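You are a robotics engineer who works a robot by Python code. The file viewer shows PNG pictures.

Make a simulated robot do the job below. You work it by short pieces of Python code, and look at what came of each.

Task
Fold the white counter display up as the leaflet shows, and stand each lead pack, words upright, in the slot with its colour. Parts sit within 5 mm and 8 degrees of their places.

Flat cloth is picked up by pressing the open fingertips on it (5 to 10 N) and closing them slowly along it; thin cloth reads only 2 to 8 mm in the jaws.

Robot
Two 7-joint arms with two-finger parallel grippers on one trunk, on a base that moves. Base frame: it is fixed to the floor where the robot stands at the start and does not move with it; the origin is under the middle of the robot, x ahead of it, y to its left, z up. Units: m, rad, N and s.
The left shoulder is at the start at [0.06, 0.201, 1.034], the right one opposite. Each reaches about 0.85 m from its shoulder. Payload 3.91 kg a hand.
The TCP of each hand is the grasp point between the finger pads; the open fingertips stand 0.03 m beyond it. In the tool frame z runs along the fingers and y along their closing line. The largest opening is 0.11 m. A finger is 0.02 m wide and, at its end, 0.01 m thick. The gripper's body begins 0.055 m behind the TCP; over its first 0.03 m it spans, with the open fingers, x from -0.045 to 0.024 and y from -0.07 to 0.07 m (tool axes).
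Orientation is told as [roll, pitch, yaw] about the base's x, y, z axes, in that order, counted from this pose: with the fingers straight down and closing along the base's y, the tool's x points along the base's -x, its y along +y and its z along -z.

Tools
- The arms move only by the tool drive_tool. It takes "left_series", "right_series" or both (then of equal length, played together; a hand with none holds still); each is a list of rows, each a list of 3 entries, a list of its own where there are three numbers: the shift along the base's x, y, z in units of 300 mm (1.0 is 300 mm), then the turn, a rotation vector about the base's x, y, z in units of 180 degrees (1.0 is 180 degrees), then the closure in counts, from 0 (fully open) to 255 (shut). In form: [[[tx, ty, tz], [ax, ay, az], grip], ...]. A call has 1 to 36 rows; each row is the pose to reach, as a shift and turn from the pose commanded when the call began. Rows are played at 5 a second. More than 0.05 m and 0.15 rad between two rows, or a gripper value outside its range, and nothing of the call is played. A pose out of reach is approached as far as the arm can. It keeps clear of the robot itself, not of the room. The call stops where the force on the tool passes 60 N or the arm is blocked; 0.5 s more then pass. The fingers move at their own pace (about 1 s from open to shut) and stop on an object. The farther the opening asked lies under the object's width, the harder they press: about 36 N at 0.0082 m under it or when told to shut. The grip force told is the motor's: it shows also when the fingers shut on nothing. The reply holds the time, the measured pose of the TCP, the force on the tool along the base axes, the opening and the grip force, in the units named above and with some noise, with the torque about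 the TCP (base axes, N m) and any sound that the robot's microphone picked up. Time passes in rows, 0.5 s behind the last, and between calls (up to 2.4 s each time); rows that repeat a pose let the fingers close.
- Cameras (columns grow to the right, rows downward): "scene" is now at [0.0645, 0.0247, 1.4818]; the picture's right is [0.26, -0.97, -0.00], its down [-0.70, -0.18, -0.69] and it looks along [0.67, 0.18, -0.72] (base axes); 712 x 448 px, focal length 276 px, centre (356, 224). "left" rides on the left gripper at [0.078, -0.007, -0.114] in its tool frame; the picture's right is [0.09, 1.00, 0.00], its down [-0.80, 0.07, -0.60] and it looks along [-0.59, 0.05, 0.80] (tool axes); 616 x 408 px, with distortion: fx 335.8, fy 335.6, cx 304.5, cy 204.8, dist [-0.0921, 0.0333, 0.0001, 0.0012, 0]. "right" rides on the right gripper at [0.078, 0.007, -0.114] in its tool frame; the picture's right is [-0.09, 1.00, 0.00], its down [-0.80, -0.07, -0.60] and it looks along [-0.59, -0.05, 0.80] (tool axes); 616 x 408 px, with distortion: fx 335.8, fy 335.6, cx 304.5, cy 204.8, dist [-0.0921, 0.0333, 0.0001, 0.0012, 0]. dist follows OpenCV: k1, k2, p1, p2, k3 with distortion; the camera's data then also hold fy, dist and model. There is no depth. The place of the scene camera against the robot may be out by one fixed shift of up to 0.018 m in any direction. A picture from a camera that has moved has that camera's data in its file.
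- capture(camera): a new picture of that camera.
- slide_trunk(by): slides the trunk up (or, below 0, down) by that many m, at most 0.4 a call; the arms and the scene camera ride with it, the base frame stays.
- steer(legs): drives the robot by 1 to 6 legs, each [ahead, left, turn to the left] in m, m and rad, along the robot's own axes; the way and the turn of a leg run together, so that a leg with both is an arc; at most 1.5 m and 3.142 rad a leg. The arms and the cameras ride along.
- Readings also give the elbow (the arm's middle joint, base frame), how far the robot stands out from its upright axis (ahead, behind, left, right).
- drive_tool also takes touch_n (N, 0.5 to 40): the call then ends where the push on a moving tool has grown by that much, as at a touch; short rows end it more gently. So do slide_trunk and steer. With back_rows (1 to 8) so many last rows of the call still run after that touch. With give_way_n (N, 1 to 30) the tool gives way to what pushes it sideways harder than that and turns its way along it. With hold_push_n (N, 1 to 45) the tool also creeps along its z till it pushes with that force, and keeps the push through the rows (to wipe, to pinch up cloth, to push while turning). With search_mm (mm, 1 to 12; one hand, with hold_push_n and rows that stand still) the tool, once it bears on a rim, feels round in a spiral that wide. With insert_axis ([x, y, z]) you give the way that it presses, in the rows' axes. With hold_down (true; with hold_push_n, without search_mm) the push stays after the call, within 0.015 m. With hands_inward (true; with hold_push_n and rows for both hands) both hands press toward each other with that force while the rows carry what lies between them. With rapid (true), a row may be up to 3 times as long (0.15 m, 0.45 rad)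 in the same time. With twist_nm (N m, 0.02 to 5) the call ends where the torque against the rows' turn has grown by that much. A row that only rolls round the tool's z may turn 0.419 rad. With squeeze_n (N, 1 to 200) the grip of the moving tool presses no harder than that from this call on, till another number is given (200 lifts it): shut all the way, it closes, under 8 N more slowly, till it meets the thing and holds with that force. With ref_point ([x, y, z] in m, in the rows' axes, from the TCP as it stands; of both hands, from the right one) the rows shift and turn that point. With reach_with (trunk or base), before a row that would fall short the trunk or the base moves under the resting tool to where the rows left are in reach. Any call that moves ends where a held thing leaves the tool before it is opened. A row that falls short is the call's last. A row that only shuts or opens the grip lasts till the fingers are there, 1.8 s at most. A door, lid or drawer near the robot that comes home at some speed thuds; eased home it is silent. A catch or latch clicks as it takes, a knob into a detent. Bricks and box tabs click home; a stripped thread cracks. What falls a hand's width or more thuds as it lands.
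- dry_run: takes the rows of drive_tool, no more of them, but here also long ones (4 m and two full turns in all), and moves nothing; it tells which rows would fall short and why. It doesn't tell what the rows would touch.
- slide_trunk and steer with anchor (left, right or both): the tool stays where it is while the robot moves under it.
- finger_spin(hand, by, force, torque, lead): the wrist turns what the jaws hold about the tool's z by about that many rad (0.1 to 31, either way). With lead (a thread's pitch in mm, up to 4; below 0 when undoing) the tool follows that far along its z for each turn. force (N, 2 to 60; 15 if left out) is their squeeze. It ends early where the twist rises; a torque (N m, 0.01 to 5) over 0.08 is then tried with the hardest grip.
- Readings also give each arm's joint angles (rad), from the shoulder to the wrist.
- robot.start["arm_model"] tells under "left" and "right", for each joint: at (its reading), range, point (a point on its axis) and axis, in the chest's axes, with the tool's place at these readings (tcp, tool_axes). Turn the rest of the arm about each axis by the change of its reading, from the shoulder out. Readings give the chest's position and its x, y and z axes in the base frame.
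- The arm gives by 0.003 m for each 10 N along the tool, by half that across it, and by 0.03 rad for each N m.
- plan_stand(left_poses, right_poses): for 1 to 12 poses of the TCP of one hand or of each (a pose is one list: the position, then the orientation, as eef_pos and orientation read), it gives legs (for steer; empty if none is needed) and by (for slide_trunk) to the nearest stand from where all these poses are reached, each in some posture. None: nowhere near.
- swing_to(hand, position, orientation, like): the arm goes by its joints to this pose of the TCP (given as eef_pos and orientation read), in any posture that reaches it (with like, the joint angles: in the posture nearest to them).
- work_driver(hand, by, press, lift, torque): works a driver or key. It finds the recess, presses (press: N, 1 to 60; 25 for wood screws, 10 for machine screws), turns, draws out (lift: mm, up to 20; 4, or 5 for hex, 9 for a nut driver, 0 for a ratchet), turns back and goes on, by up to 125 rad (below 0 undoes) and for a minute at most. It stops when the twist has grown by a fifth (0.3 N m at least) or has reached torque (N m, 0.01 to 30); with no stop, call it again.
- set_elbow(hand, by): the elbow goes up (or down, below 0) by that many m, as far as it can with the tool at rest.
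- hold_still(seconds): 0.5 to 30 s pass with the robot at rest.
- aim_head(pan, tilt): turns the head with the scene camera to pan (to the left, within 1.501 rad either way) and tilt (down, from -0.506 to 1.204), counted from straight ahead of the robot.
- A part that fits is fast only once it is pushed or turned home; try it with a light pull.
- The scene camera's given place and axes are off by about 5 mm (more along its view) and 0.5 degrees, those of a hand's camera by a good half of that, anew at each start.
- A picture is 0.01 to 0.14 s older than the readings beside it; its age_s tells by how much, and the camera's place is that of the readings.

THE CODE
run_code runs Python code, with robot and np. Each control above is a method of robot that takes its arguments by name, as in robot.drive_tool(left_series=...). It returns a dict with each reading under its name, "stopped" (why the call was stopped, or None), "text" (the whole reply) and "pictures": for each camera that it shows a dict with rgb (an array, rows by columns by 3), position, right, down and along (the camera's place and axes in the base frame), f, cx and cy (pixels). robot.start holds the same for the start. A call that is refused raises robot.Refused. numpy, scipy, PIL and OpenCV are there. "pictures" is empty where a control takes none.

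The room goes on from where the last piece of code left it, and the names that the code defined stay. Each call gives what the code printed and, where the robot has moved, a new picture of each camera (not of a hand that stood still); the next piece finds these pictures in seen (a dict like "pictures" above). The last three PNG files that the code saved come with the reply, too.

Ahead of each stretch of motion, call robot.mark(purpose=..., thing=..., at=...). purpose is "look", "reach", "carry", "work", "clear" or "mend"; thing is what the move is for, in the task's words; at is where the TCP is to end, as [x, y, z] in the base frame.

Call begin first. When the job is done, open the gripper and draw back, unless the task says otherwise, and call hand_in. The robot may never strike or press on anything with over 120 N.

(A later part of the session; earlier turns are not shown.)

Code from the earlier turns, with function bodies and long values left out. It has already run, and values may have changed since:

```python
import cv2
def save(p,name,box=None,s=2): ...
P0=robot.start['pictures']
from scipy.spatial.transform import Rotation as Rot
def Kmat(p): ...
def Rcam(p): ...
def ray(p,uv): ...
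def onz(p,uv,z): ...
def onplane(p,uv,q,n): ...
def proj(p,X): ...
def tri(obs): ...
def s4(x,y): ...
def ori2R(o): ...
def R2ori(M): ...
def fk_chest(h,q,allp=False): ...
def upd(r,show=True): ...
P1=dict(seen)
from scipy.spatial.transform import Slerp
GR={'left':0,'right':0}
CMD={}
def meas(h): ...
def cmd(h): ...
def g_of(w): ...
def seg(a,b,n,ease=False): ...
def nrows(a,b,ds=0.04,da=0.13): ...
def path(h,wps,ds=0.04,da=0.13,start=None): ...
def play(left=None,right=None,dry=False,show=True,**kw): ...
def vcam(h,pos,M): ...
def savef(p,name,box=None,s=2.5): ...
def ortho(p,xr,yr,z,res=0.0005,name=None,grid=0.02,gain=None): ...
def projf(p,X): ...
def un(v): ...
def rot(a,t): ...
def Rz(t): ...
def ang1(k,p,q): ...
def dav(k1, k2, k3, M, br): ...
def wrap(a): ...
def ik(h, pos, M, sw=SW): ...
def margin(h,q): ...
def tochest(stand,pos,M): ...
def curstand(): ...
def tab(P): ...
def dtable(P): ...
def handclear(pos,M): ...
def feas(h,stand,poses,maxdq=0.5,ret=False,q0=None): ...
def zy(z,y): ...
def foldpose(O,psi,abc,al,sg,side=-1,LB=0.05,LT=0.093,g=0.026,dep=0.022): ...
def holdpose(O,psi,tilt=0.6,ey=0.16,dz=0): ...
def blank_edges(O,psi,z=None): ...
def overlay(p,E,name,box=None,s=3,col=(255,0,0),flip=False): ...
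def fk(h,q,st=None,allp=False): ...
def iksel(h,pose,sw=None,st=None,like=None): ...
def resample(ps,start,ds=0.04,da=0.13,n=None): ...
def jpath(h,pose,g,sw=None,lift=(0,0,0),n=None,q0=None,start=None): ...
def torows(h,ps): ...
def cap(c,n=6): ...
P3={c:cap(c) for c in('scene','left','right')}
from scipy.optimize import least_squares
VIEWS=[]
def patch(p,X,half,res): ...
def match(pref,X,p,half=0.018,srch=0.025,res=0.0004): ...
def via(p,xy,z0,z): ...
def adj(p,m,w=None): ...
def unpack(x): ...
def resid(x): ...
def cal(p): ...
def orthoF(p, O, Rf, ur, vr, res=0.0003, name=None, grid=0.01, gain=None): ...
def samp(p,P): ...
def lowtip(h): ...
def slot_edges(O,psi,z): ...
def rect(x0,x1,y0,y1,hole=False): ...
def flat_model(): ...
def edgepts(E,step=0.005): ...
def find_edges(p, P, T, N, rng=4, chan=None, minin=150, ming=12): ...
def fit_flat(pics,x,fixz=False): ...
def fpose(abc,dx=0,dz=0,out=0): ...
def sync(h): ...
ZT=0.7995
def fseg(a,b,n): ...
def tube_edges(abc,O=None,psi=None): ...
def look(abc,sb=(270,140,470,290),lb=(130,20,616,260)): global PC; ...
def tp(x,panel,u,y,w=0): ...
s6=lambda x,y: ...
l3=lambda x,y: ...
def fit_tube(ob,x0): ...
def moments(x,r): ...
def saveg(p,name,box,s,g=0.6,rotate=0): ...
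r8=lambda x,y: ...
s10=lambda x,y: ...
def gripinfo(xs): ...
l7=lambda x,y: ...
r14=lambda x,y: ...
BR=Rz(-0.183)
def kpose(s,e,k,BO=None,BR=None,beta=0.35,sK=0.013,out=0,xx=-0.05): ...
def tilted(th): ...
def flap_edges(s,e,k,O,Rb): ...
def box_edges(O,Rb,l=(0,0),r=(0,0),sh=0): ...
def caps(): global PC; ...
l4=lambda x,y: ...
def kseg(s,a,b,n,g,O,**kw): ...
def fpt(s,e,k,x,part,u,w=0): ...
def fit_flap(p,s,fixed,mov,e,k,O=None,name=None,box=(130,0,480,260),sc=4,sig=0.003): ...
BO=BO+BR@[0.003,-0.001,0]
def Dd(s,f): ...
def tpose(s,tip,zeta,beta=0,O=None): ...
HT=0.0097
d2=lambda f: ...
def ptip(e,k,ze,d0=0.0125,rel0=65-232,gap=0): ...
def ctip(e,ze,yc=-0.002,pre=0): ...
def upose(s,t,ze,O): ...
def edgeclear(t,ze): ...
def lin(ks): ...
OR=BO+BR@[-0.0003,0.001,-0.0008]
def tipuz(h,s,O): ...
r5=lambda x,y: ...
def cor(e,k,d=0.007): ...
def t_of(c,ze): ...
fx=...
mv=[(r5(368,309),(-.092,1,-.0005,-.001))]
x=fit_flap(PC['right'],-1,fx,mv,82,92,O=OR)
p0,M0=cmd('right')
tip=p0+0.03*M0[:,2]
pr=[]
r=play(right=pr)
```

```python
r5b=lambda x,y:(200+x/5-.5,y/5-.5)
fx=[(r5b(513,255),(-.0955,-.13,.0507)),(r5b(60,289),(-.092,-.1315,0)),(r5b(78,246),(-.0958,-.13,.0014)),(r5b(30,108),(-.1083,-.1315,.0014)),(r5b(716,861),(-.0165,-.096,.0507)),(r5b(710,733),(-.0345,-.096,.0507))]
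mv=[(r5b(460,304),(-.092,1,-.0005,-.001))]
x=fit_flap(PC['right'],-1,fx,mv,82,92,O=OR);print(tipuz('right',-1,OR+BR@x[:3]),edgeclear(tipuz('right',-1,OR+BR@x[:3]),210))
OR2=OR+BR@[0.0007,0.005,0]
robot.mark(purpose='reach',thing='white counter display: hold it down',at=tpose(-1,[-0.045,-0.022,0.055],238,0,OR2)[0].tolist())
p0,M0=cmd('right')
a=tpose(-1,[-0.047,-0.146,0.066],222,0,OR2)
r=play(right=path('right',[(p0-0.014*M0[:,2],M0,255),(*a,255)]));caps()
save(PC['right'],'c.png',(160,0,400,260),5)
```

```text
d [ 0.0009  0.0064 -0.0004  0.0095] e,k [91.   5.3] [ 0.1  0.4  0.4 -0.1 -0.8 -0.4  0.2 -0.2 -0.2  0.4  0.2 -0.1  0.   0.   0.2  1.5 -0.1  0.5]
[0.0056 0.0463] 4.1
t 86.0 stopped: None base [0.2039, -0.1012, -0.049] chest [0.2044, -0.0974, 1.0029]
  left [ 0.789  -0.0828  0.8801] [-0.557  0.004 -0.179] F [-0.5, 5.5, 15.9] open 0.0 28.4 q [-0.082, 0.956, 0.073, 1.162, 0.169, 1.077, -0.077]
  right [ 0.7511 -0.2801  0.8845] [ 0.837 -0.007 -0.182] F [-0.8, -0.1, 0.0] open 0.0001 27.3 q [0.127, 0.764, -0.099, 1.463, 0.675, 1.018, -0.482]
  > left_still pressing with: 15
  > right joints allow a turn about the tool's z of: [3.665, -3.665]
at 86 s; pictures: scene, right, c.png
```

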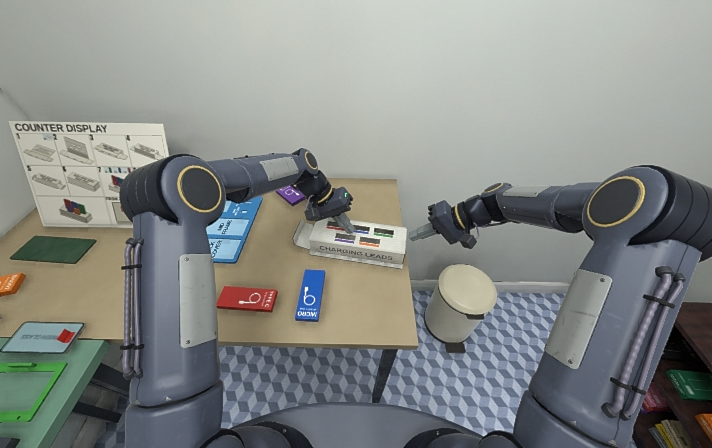

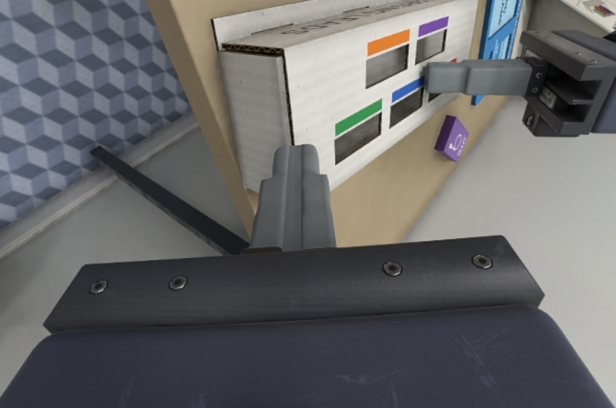

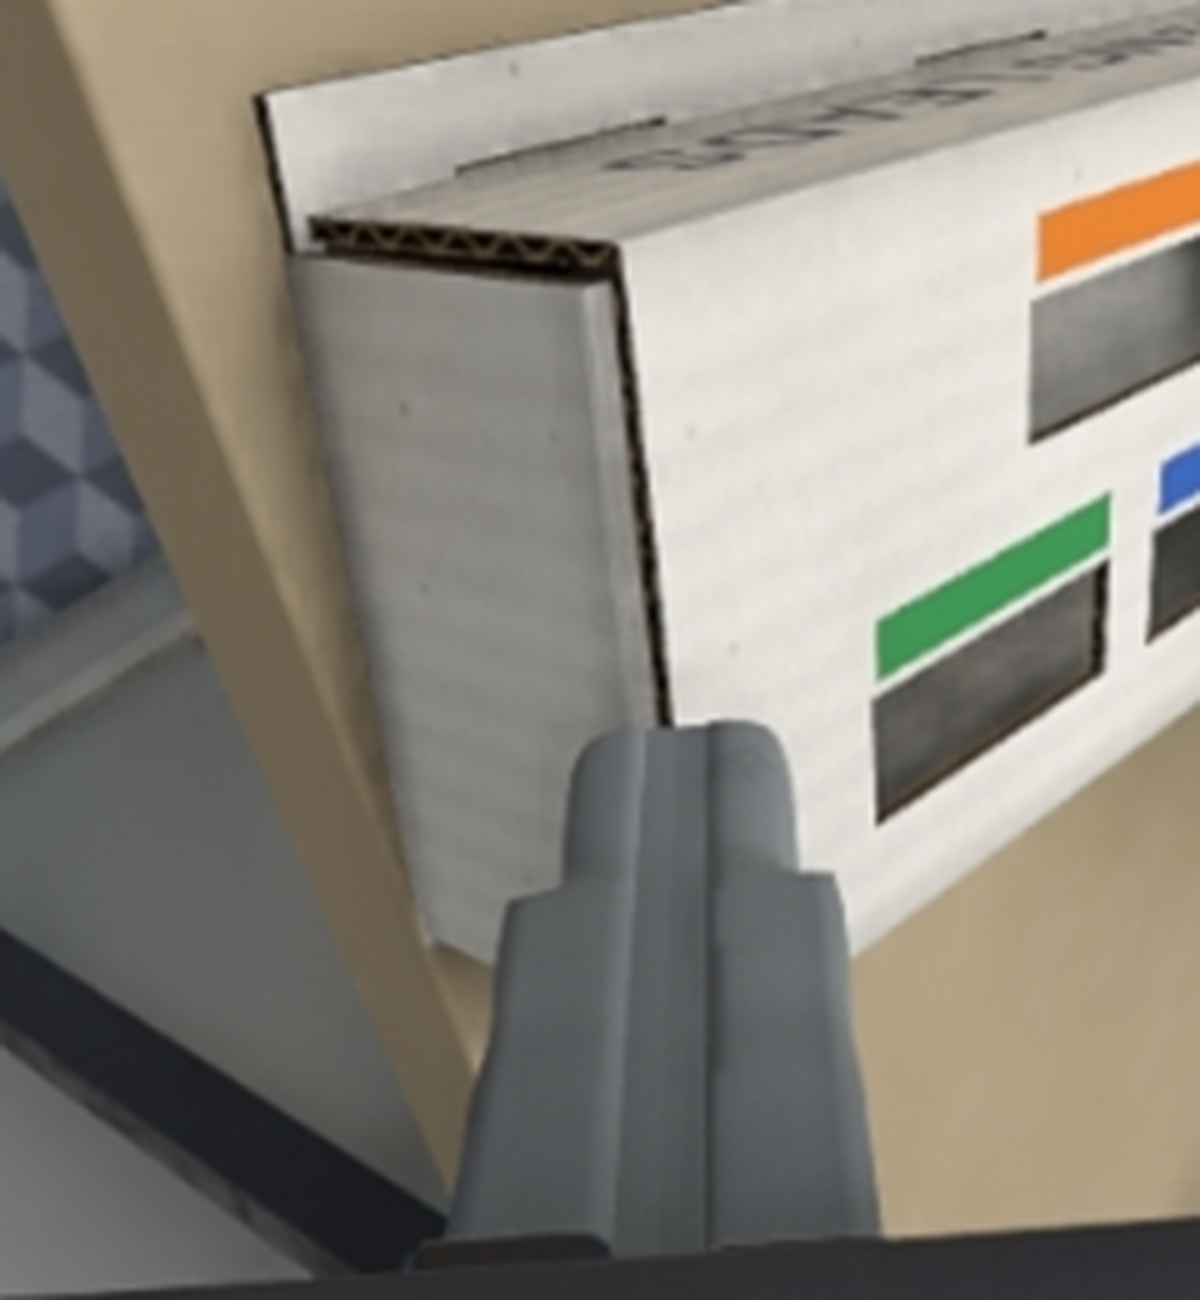

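```python
pL,ML=meas('left');CMD['left']=(pL-[0,0.001,0.006],ML);sync('right')
OL=BO+BR@[0.003,0.006,-0.0005]
pl=path('left',[(pL+[0,0.004,0.016],ML,255),upose(1,(0.04,0.068),240,OL),upose(1,(0.071,0.044),238,OL)])
c=tpose(-1,[-0.045,-0.025,0.058],238,0,OR2)
pr=resample(path('right',[(*tpose(-1,[-0.045,-0.04,0.068],236,0,OR2),255),(*c,255)]),(*cmd('right'),255),n=len(pl))
r=play(left=pl,right=pr,show=False)
r=play(right=[(c[0]-[0,0,0.004],c[1],255),(c[0]-[0,0,0.007],c[1],255),(c[0]-[0,0,0.007],c[1],255)],hold_push_n=18,insert_axis=[0,0,-1],hold_down=True);CMD.pop('right',None)
caps();print(tipuz('left',1,OL));overlay(PC['left'],box_edges(OL,BR,l=(19,49),r=(90,90)),'a.png',(130,0,480,260),4)
```

```text
> left joints allow a turn about the tool's z of: [2.967, -3.665]
  > right joints allow a turn about the tool's z of: [3.316, -3.84]
t 89.4 stopped: None base [0.2039, -0.1013, -0.049] chest [0.2045, -0.0979, 1.0039]
  left [0.8218 0.0991 0.8701] [-0.558  0.002 -0.181] F [0.4, 0.3, -0.2] open 0.0 28.2 q [0.213, 0.974, 0.054, 0.944, 0.145, 1.333, -0.344]
  right [ 0.777  -0.1533  0.8807] [ 0.565  0.001 -0.177] F [-4.7, 0.4, 21.2] open 0.0001 28.1 q [-0.284, 0.887, -0.218, 1.351, 0.49, 0.871, -0.037]
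  > right_still pressing with: 18
  > right joints allow a turn about the tool's z of: [3.316, -3.84]
[0.0699 0.044 ]
at 89 s; pictures: scene, right, left, a.png
```

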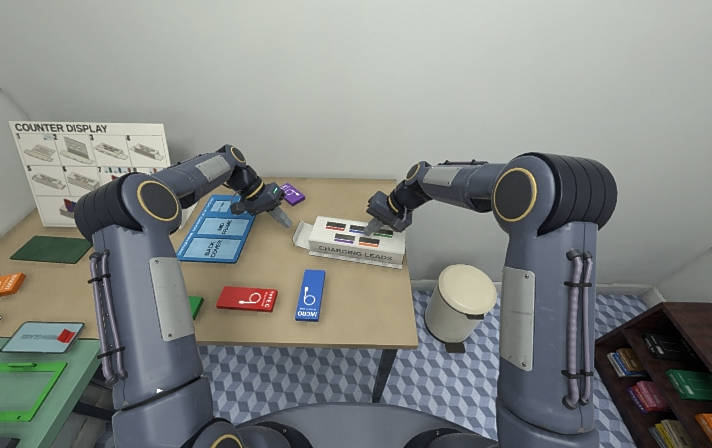

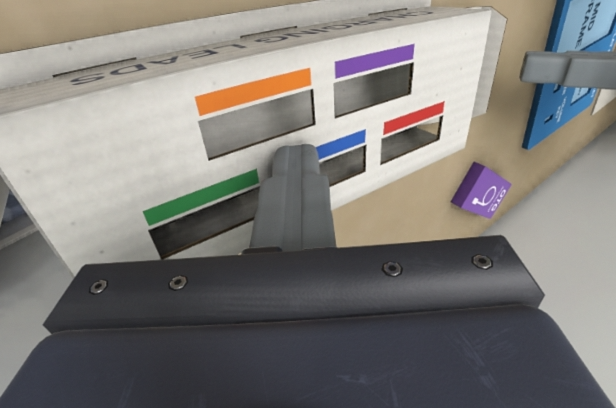

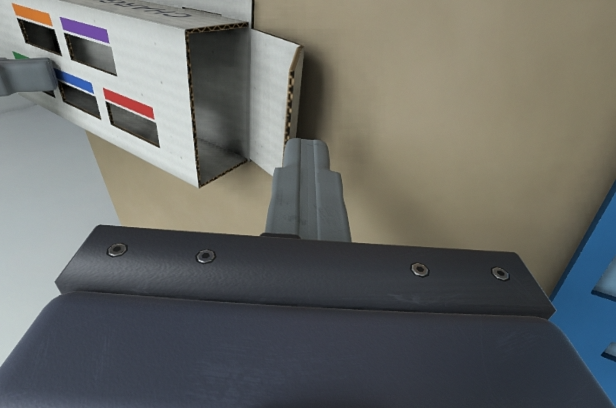

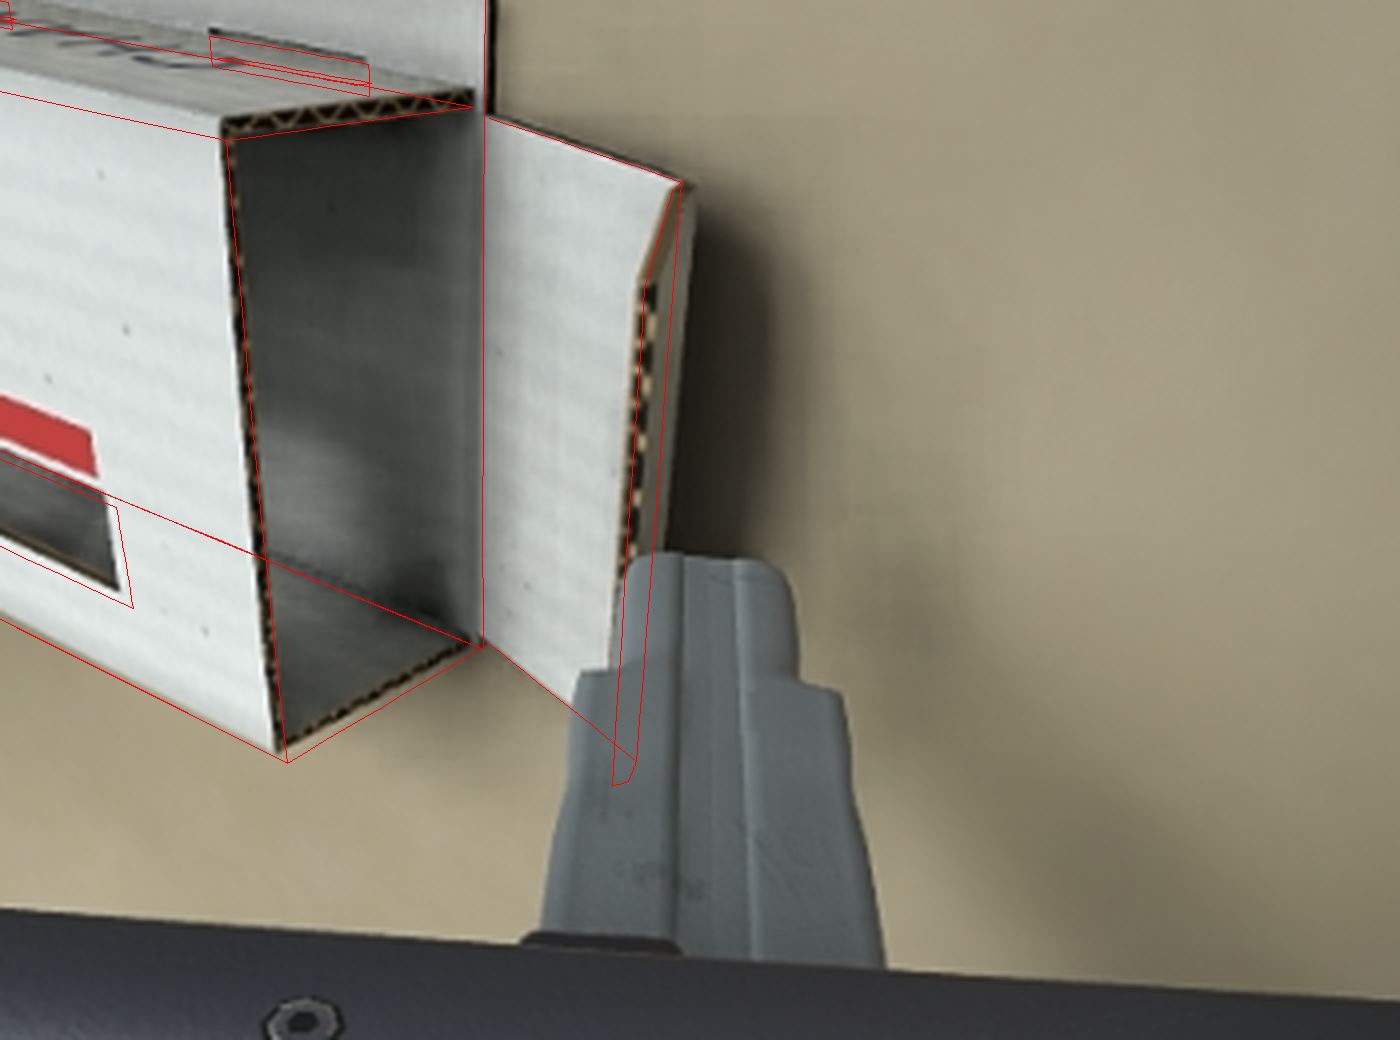

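```python
fx=[(l4(220,120),(-.0955,.13,.0507)),(l4(276,753),(.001,.13,.0507)),(l4(490,116),(-.092,.1315,0)),(l4(473,88),(-.0958,.13,.0014)),(l4(476,643),(0,.13,.0014)),(l4(120,592),(-.0165,.096,.0507))]
mv=[(l4(685,182),(-.092,1,0)),(l4(648,280),(-.0835,1,.02))]
x=fit_flap(PC['left'],1,fx,mv,19,49,O=OL);OL=OL+BR@x[:3];e0,k0=x[4:];print(OL)
sync('left')
def cpose(s,e,k,ze,O,d=0.009,gap=0): return upose(s,t_of(cor(e,k,d)-gap*d2(e+k+90)+np.array([-0.0008,-0.0032])*max(0,k-55)/54,ze),ze,O)
pl=resample(path('left',[(*upose(1,(0.071,0.026),234,OL),0.01),(*cpose(1,e0,k0,232,OL,gap=0.003),0.01)]),(*cmd('left'),255),ds=0.013)
pl+=[cpose(1,*v,OL) for v in lin([((e0,k0,232),(28,68,240),3),((28,68,240),(43,90,253),3),((43,90,253),(59,108,272),4)])]
robot.mark(purpose='work',thing='white counter display: left end up and tucked in',at=upose(1,ctip(90,215),215,OL)[0].tolist())
r=play(left=pl);caps();print(tipuz('left',1,OL)+HT*d2(182),cor(59,108,.009))
save(PC['left'],'c.png',(180,0,380,260),5)
```

```text
d [ 0.     -0.0033 -0.0029 -0.0138] e,k [16.9 51.8] [-0.1 -0.2  0.3  0.7 -0.5 -0.5  0.4 -0.5 -1.6 -1.   1.4  1.1  0.2 -0.4 -0.1  0.6  0.  -0.8 -0.7 -0.7]
[ 0.8294 -0.1278  0.7978]
t 92.4 stopped: None base [0.2039, -0.1013, -0.049] chest [0.2039, -0.0986, 1.0044]
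  left [0.8105 0.036  0.8747] [ 0.044 -0.001 -0.182] F [-0.5, 6.4, 12.1] open 0.0 27.8 q [-0.255, 0.939, -0.239, 1.138, -0.222, 1.124, 0.072]
  right [ 0.7776 -0.1535  0.8806] [ 0.565 -0.002 -0.187] F [-1.6, 0.5, 18.0] open 0.0001 28.5 q [-0.286, 0.887, -0.22, 1.354, 0.49, 0.862, -0.035]
  > right_still pressing with: 18
  > left joints allow a turn about the tool's z of: [3.316, -3.491]
[0.0182 0.0463] [0.0155 0.0432]
at 92 s; pictures: scene, left, c.png
```

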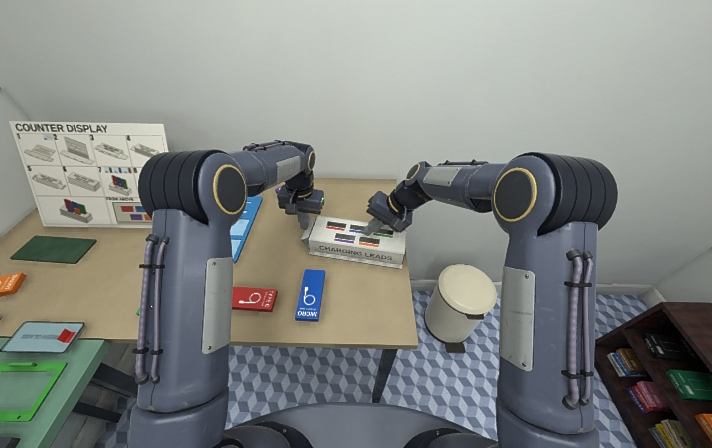

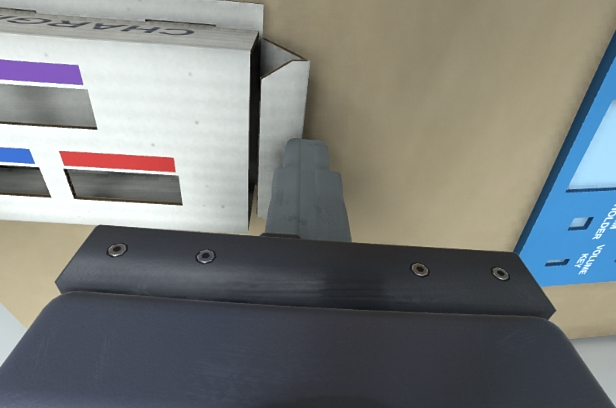

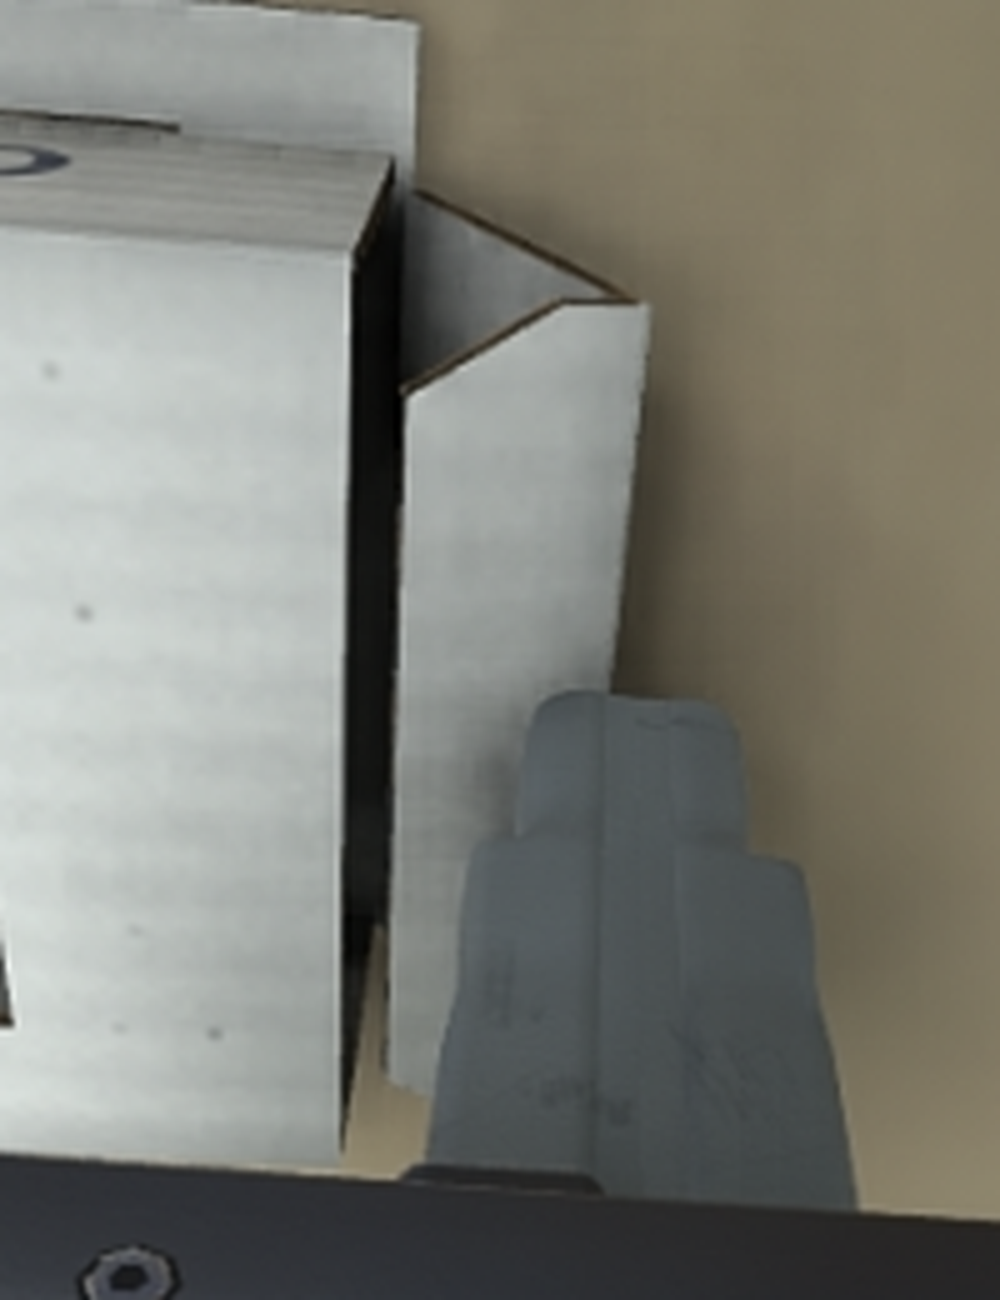

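```python
l5=lambda x,y:(180+x/5-.5,y/5-.5)
fx=[(l5(353,252),(-.0955,.13,.0507)),(l5(341,1168),(.001,.13,.0507)),(l5(416,191),(-.092,.1315,0)),(l5(391,156),(-.0958,.13,.0014)),(l5(419,22),(-.1083,.1315,.0014))]
mv=[(l5(651,307),(-.092,1,0,-.0014)),(l5(563,306),(-.092,1,.0065,-.0014)),(l5(407,397),(-.0835,1,.02,-.0014)),(l5(386,1079),(-.0105,1,.02,-.0014))]
x=fit_flap(PC['left'],1,fx,mv,60,105,O=OL)
print([fpt(1,e,x[5],0,1,.02,-.0014) for e in(x[4],66,67)])
```

```text
d [ 0.0017  0.002   0.     -0.0189] e,k [ 61.7 103.5] [ 0.2  1.1  0.   0.7 -1.  -0.3  1.3 -0.8 -0.4 -0.4 -1.7 -0.3  1.3 -0.6  0.2  0.9 -0.  -0.8  0.4  0.5  0.  -0.9]
[array([0.    , 0.1345, 0.0474]), array([0.    , 0.131 , 0.0475]), array([0.    , 0.1302, 0.0475])]
at 92 s; pictures: none, as the robot has not moved
```

```python
c_cmd=cor(59,108,.009)+np.array([-0.0008,-0.0032])*53/54;off=c_cmd-cor(61.7,103.5)+0.0005*d2(245)
pl=[upose(1,t_of(cor(e,k)+off,274),274,OL) for e,k in((63,110),(68,110),(72,107),(76,103),(78,100))]
og=np.array([0.001,0.0008])
pl+=[upose(1,ctip(e,ze,yc=0.0027,pre=pre)+og-[du,0],ze,OL) for e,ze,pre,du in lin([((78,274,.003,0),(79,253,.001,0),3),((79,253,.001,0),(82,232,.0003,.001),3),((82,232,.0003,.001),(89,216,0,.004),3),((89,216,0,.004),(89,211,0,.009),3)])]
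print(off,[round(float(handclear(p[0],p[1])),3) for p in pl[-3:]])
r=play(left=pl);caps()
save(PC['left'],'c.png',(210,0,410,260),5)
```

```text
[-0.0011 -0.0044] [0.034, 0.031, 0.028]
t 96.2 stopped: None base [0.2039, -0.1012, -0.049] chest [0.2043, -0.0979, 1.0035]
  left [0.8119 0.0381 0.8625] [-1.024  0.002 -0.185] F [2.9, 10.5, 5.5] open 0.0 28.2 q [0.346, 1.119, 0.255, 0.918, 0.394, 1.414, -0.436]
  right [ 0.7779 -0.1555  0.8816] [ 0.56  -0.003 -0.184] F [-2.2, -2.7, 19.1] open 0.0001 27.5 q [-0.286, 0.883, -0.223, 1.356, 0.487, 0.864, -0.033]
  > right_still pressing with: 18
  > left joints allow a turn about the tool's z of: [2.967, -3.665]
at 96 s; pictures: scene, left, c.png
```

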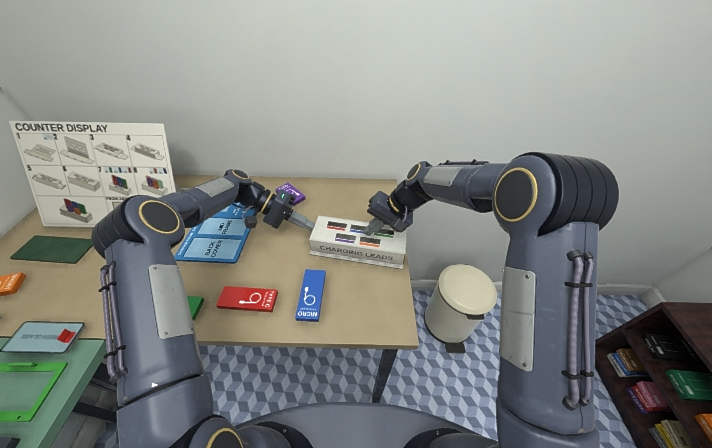

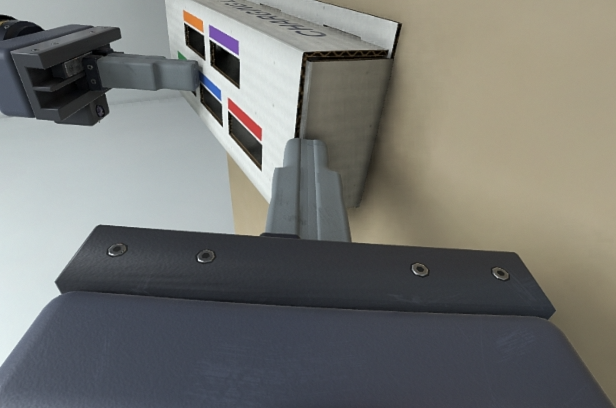

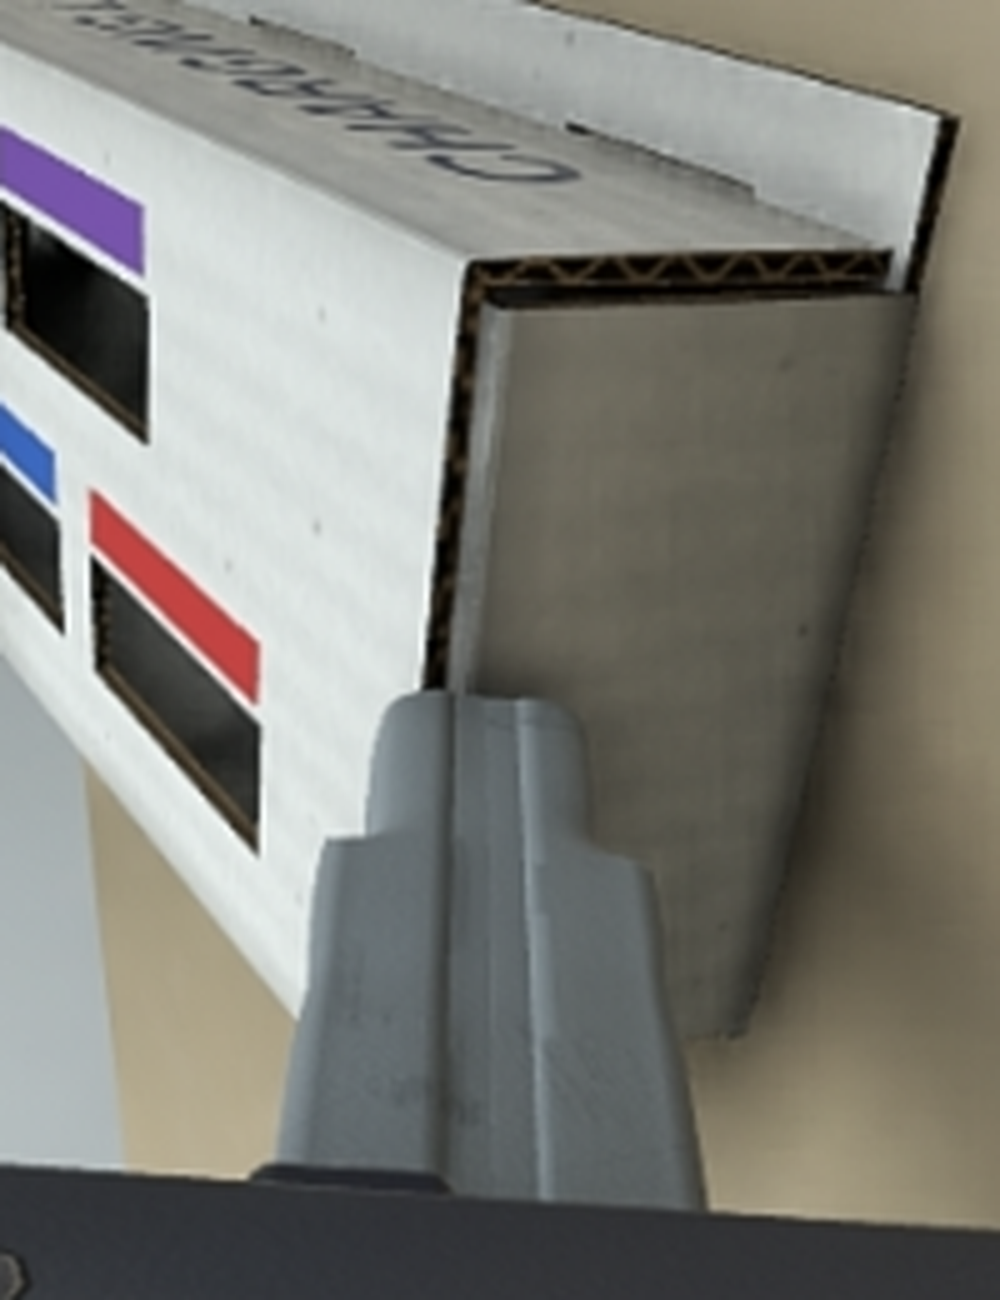

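```python
HUE=dict(red=(0,12),blue=(222,14),green=(137,22),purple=(272,18),orange=(22,9))
def ishue(c,name):
    hsv=cv2.cvtColor(np.ascontiguousarray(c,dtype=np.float32).reshape(-1,1,3)/255,cv2.COLOR_RGB2HSV)[:,0];h,t=HUE[name]
    return ((np.abs((hsv[:,0]-h+180)%360-180)<t)&(hsv[:,1]>(0.55 if name=='orange' else 0.38))).reshape(c.shape[:-1])
def cub_edges(dim):
    E=[]
    for a in range(3):
        b,c=(a+1)%3,(a+2)%3
        for sb in(-1,1):
            for sc in(-1,1):
                p=np.zeros(3);p[b]=sb*.5;p[c]=sc*.5;q=p.copy();p[a]=-.5;q[a]=.5;E.append((p,q,np.eye(3)[b]*sb,np.eye(3)[c]*sc))
    return E
def cub_lines(c,M,dim): return np.array([[e[0],e[1]] for e in cub_edges(dim)])*dim@M.T+c
def sil_obs(p,c,M,dim,name,rng):
    U=[];T=[];v0=M.T@(p['position']-c)
    for a,b,n1,n2 in cub_edges(dim):
        v=v0-a*dim
        if (v@n1)*(v@n2)<0:
            n=max(3,int(np.linalg.norm((b-a)*dim)/0.003))
            for t in(np.arange(n)+1)/(n+1): U.append(a+(b-a)*t);T.append(b-a)
    U,T=np.array(U),np.array(T);P=U*dim@M.T+c;uv=projf(p,P);t=un(projf(p,P+T@M.T*1e-4)-uv+1e-12);n=np.c_[t[:,1],-t[:,0]];n*=np.sign(((uv-projf(p,P+(c-P)*0.01))*n).sum(1))[:,None]
    s=np.arange(-rng-3,rng+3.01,0.25);Q=(uv[:,None]+n[:,None]*s[None,:,None]).astype(np.float32);V=cv2.remap(p['rgb'].astype(np.float32),Q[...,0],Q[...,1],cv2.INTER_LINEAR);H=ishue(V,name);o=[]
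    for k in range(len(U)):
        if not(3<uv[k,0]<p['rgb'].shape[1]-4 and 3<uv[k,1]<p['rgb'].shape[0]-4): continue
        tr=[i for i in np.where(H[k,:-1]&~H[k,1:])[0] if 10<=i<len(s)-10 and H[k,i-6:i].all() and not H[k,i+2:i+9].any()]
        if not tr: continue
        i=min(tr,key=lambda i:abs(s[i]));ci,co=V[k,i-8],V[k,i+9];w=np.clip((V[k,i-8:i+10]-co)@(ci-co)/((ci-co)@(ci-co)+1e-6),0,1)
        o.append((U[k],uv[k]+n[k]*(s[i-8]+0.25*(w.sum()-0.5)),n[k]))
    return [np.array(a) for a in zip(*o)] if o else None
def fit_lying(name,pics,x,fix=(),verbose=True):
    x=np.array(x,float) # cx cy ztop yaw L W T ; pack x toward its top end, z its face
    for rng in(7,3,1.5):
        get=lambda x:(np.array([x[0],x[1],x[2]-x[6]/2]),Rz(x[3]),x[4:7]);x0=x.copy()
        ob=[(p,sil_obs(p,*get(x),name,rng)) for p in pics];ob=[o for o in ob if o[1]]
        def f(x):
            c,M,d=get(x);return np.concatenate([((projf(p,U*d@M.T+c)-uv)*n).sum(1) for p,(U,uv,n) in ob]+[[(x[i]-x0[i])*(1e6 if i in fix else 30) for i in range(7)]])
        s=least_squares(f,x,loss='cauchy',f_scale=0.6,x_scale=0.001);x=s.x
    if verbose: print(name,x,round(float(np.median(np.abs(s.fun))),2),[len(o[1][0]) for o in ob])
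    return x
HV=[cal(p) for nm,c,p in VIEWS if c!='scene'];SV=[cal(p) for nm,c,p in VIEWS if c=='scene']
PK={}
for n,x in dict(red=[.607,.163,.815,-1.66,.132,.053,.015],blue=[.625,.003,.815,3.08,.132,.053,.015],green=[.59,.345,.815,1.49,.132,.053,.015],purple=[1.012,.112,.815,0.8,.11,.053,.015]).items():
    PK[n]=fit_lying(n,HV+SV,x)
print([onz(cal(P3['scene']),uv,0.815) for uv in[(22,273),(26,277),(0,280)]]);ortho(cal(P0['scene']),(0.55,0.9),(0.6,0.95),0.815,0.0005,'a.png');ortho(cal(P1['left']),(0.55,0.9),(0.6,0.95),0.815,0.0005,'b.png')
```

```text
red [ 0.6084  0.1599  0.8127 -1.66    0.1348  0.0534  0.0146] 0.26 [61, 118, 130, 31, 33, 33, 125, 130, 130, 130]
blue [0.6199 0.0044 0.8133 3.0722 0.1329 0.0528 0.0165] 0.35 [97, 105, 126, 129, 95, 91, 125, 130, 130, 130]
green [0.5904 0.3399 0.8125 1.4844 0.1335 0.0534 0.0149] 0.28 [50, 123, 77, 100, 112, 110]
purple [1.     0.1125 0.814  0.7635 0.0993 0.0509 0.0166] 0.29 [27, 50, 107, 108, 65, 68, 73, 73, 72]
[array([0.6835, 0.7503, 0.815 ]), array([0.6714, 0.7309, 0.815 ]), array([0.6633, 0.7888, 0.815 ])]
at 96 s; pictures: a.png, b.png
```

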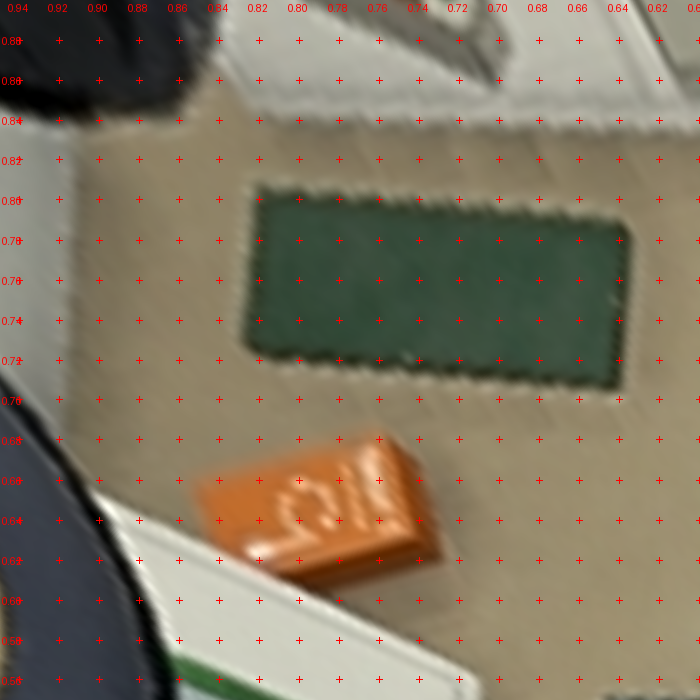

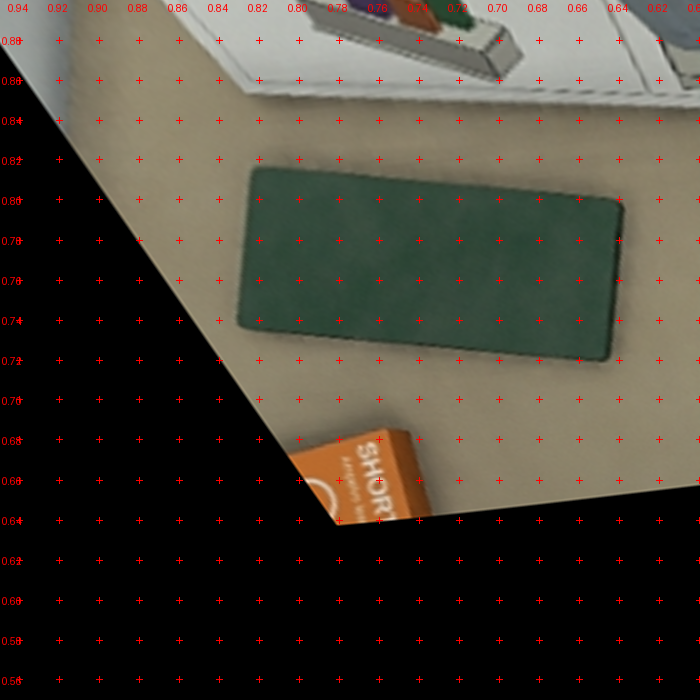

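```python
PK['orange']=np.array([0.648,0.798,0.814,-1.31,0.10,0.052,0.015])
LEN=dict(red=.133,blue=.133,green=.133,purple=.10,orange=.10);PW,PT=0.052,0.015
SLOT=dict(red=(-.0255,.068),blue=(-.0255,0),green=(-.0255,-.068),purple=(-.065,.034),orange=(-.065,-.034))
BO=np.array([0.8280,-0.1275,0.8005]);BR=Rz(-0.190)
def grasp_local(name,th,h,sg,low=0.0035):
    th=np.radians(th);z=np.array([-np.sin(th),0,-np.cos(th)]);xx=sg*np.array([-np.cos(th),0,np.sin(th)]);M=np.array([xx,np.cross(z,xx),z]).T
    return np.array([h-LEN[name]/2,0,-PT/2+low+0.01*abs(np.sin(th))])-0.03*z,M
def lying(name): x=PK[name];return np.array([x[0],x[1],ZT+PT/2]),Rz(x[3])
def standing(name,up=0,O=None,Rb=None):
    O=BO if O is None else O;Rb=BR if Rb is None else Rb
    return O+Rb@[*SLOT[name],0.0014+LEN[name]/2+up],Rb@np.array([[0,0,1.],[0,1,0],[-1,0,0]]).T
def comp(A,B): return A[0]+A[1]@B[0],A[1]@B[1]
def inv(A): return -A[1].T@A[0],A[1].T
def sh(P,d): return P[0]+np.array(d),P[1]
GL={'red':grasp_local('red',52,0.08,1),'green':grasp_local('green',52,0.08,1),'blue':grasp_local('blue',42,0.122,-1)}
for h,n in(('right','red'),('left','green'),('right','blue'),('left','blue')):
    for P in(comp(lying(n),GL[n]),comp(standing(n,0.06),GL[n]),comp(standing(n),GL[n])):
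        s,Q=feas(h,curstand(),[P],ret=True);print(h,n,P[0],round(float(s),2),None if Q is None else Q[0].round(2),iksel(h,P,sw=30).round(2),round(float(handclear(*P)),3))
```

```text
right red [0.6051 0.1229 0.8293] 0.95 [-0.65  1.11  0.    1.69  1.66  0.41  0.67 16.  ] [-0.48  1.12  0.22  1.69  1.54  0.25  0.65] 0.028
right red [ 0.7939 -0.0517  0.9655] 1.14 [-0.72  0.92 -0.09  1.32 -0.94  0.84  1.33 12.  ] [-0.52  0.93  0.26  1.32 -1.22  0.99  1.44] 0.183
right red [ 0.7939 -0.0517  0.9055] 1.06 [-0.64  1.   -0.    1.37 -1.14  0.79  1.52 16.  ] [-0.49  1.02  0.24  1.37 -1.34  0.92  1.58] 0.123
left green [0.5936 0.3769 0.8293] 0.36 [ 1.18  0.88  0.46  1.11  0.    1.65  0.74 32.  ] [1.14 0.87 0.37 1.11 0.06 1.65 0.7 ] 0.028
left green [ 0.7682 -0.1852  0.9655] 1.13 [ -1.08   0.92  -0.75   1.52   0.02   0.43   0.42 -16.  ] [-0.43  0.8   0.27  1.52 -1.22  0.76  1.23] 0.183
left green [ 0.7682 -0.1852  0.9055] 1.08 [-0.93  0.96 -0.54  1.58 -0.45  0.3   0.84 -8.  ] [-0.41  0.89  0.25  1.58 -1.41  0.69  1.42] 0.123
right blue [0.5445 0.0097 0.832 ] 0.67 [ -1.57   1.12  -0.51   1.98  -1.04   0.4    2.22 -20.  ] [-0.82  1.07  0.37  1.98 -1.66  1.11  2.45] 0.06
right blue [ 0.7784 -0.118   1.004 ] 1.05 [ -1.09   0.83  -0.71   1.6   -0.72   0.48  -1.88 -12.  ] [-0.42  0.72  0.29  1.6  -1.48  0.94 -1.52] 0.208
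right blue [ 0.7784 -0.118   0.944 ] 0.99 [ -1.16   1.02  -0.87   1.66  -0.51   0.27  -1.92 -24.  ] [-0.4   0.82  0.27  1.66 -1.64  0.9  -1.33] 0.148
left blue [0.5445 0.0097 0.832 ] -0.0 [-1.02  0.82 -0.62  2.65 -2.82  0.72 -2.93 -8.  ] [-0.18  0.7   0.25  2.65 -2.41  1.05  2.65] 0.06
left blue [ 0.7784 -0.118   1.004 ] 0.94 [-0.82  0.63 -0.42  1.71 -1.04  0.33 -1.96  4.  ] [-0.3   0.61  0.29  1.71 -1.49  0.64 -1.75] 0.208
left blue [ 0.7784 -0.118   0.944 ] 0.88 [ -1.     0.84  -0.73   1.78  -1.11   0.06  -1.7  -12.  ] [-0.28  0.72  0.27  1.78 -1.76  0.61 -1.48] 0.148
at 96 s; pictures: none, as the robot has not moved
```

```python
def smooth(ps,start,it=2):
    X=np.array([start[0]]+[p[0] for p in ps])
    for _ in range(it): X[1:-1]=0.25*X[:-2]+0.5*X[1:-1]+0.25*X[2:]
    return [(x,p[1],p[2]) for x,p in zip(X[1:],ps)]
def flow(h,wps,ds=0.04,da=0.135,n=None,start=None):
    s=start or (*cmd(h),GR[h]);return resample(smooth(path(h,wps,ds=0.012,da=0.05,start=s),s,3),s,ds,da,n)
def mid(A,B,t): return Slerp([0,1],Rot.from_matrix([A,B]))(t).as_matrix()
gR,gG=comp(lying('red'),GL['red']),comp(lying('green'),GL['green']);go=g_of(0.076)
pL,ML=meas('left');pR,MR=meas('right');CMD['right']=(pR-[0,0,0.006],MR)
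pl=flow('left',[(pL-0.02*ML[:,2]+[0,0,0.012],ML,255),(gG[0]+[0,0,0.04],gG[1],go)])
pr=flow('right',[(pR+[-0.005,0,0.028],MR,255),(pR+[-0.08,0.07,0.035],mid(MR,gR[1],0.35),go),(gR[0]+[0,0,0.04],gR[1],go)])
print(len(pl),len(pr),min(handclear(*p[:2]) for p in pl),min(handclear(*p[:2]) for p in pr))
sR,sG=comp(standing('red',0.06),GL['red']),comp(standing('green',0.06),GL['green'])
a=play(left=pl,right=pr,dry=True)
b=play(left=pl,right=pr+flow('right',[(*gR,255),(*sh(gR,[0,0,.05]),255),(*sR,255)],start=pr[-1]),dry=True)
assert 'every row' in a['text'] and 'every row' in b['text']
robot.mark(purpose='reach',thing='red and green lead packs',at=gR[0].tolist())
r=play(left=pl,right=pr);caps()
for h,n,f in(('right','red','a.png'),('left','green','b.png')):
    x=PK[n].copy();x[2]=ZT+PT;x[4:]=LEN[n],PW,PT;y=fit_lying(n,[PC[h]],x,fix=(2,4,5,6));fit_lying(n,[PC[h]],x,fix=(2,4));overlay(PC[h],cub_lines(np.array([y[0],y[1],y[2]-PT/2]),Rz(y[3]),y[4:]),f,(100,0,520,270),2.5);PK[n]=y
```

```text
13 13 0.03943327141605191 0.06825084902644563
every row is in reach
every row is in reach
t 99.3 stopped: None base [0.2039, -0.1013, -0.049] chest [0.205, -0.0977, 1.0036]
  left [0.5943 0.3752 0.8694] [0.005 0.914 1.484] F [0.0, -0.9, 0.3] open 0.0758 0.0 q [0.817, 0.77, -0.229, 1.126, 0.417, 1.768, 0.489]
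  right [0.6038 0.127  0.8668] [-0.012  0.909 -1.666] F [1.3, -0.3, 0.3] open 0.076 0.1 q [-0.613, 1.018, 0.091, 1.702, 1.438, 0.344, 0.89]
  > left joints allow a turn about the tool's z of: [4.363, -2.793]
  > right joints allow a turn about the tool's z of: [2.094, -6.283]
red [ 0.6114  0.1596  0.8145 -1.6624  0.133   0.052   0.015 ] 0.0 [2]
red [ 0.6108  0.1596  0.8145 -1.6624  0.133   0.0532  0.015 ] 0.0 [2]
green [0.5894 0.3389 0.8145 1.4868 0.133  0.052  0.015 ] 0.2 [49]
green [0.5889 0.3389 0.8145 1.4904 0.133  0.053  0.015 ] 0.12 [48]
at 99 s; pictures: scene, right, left, a.png, b.png
```

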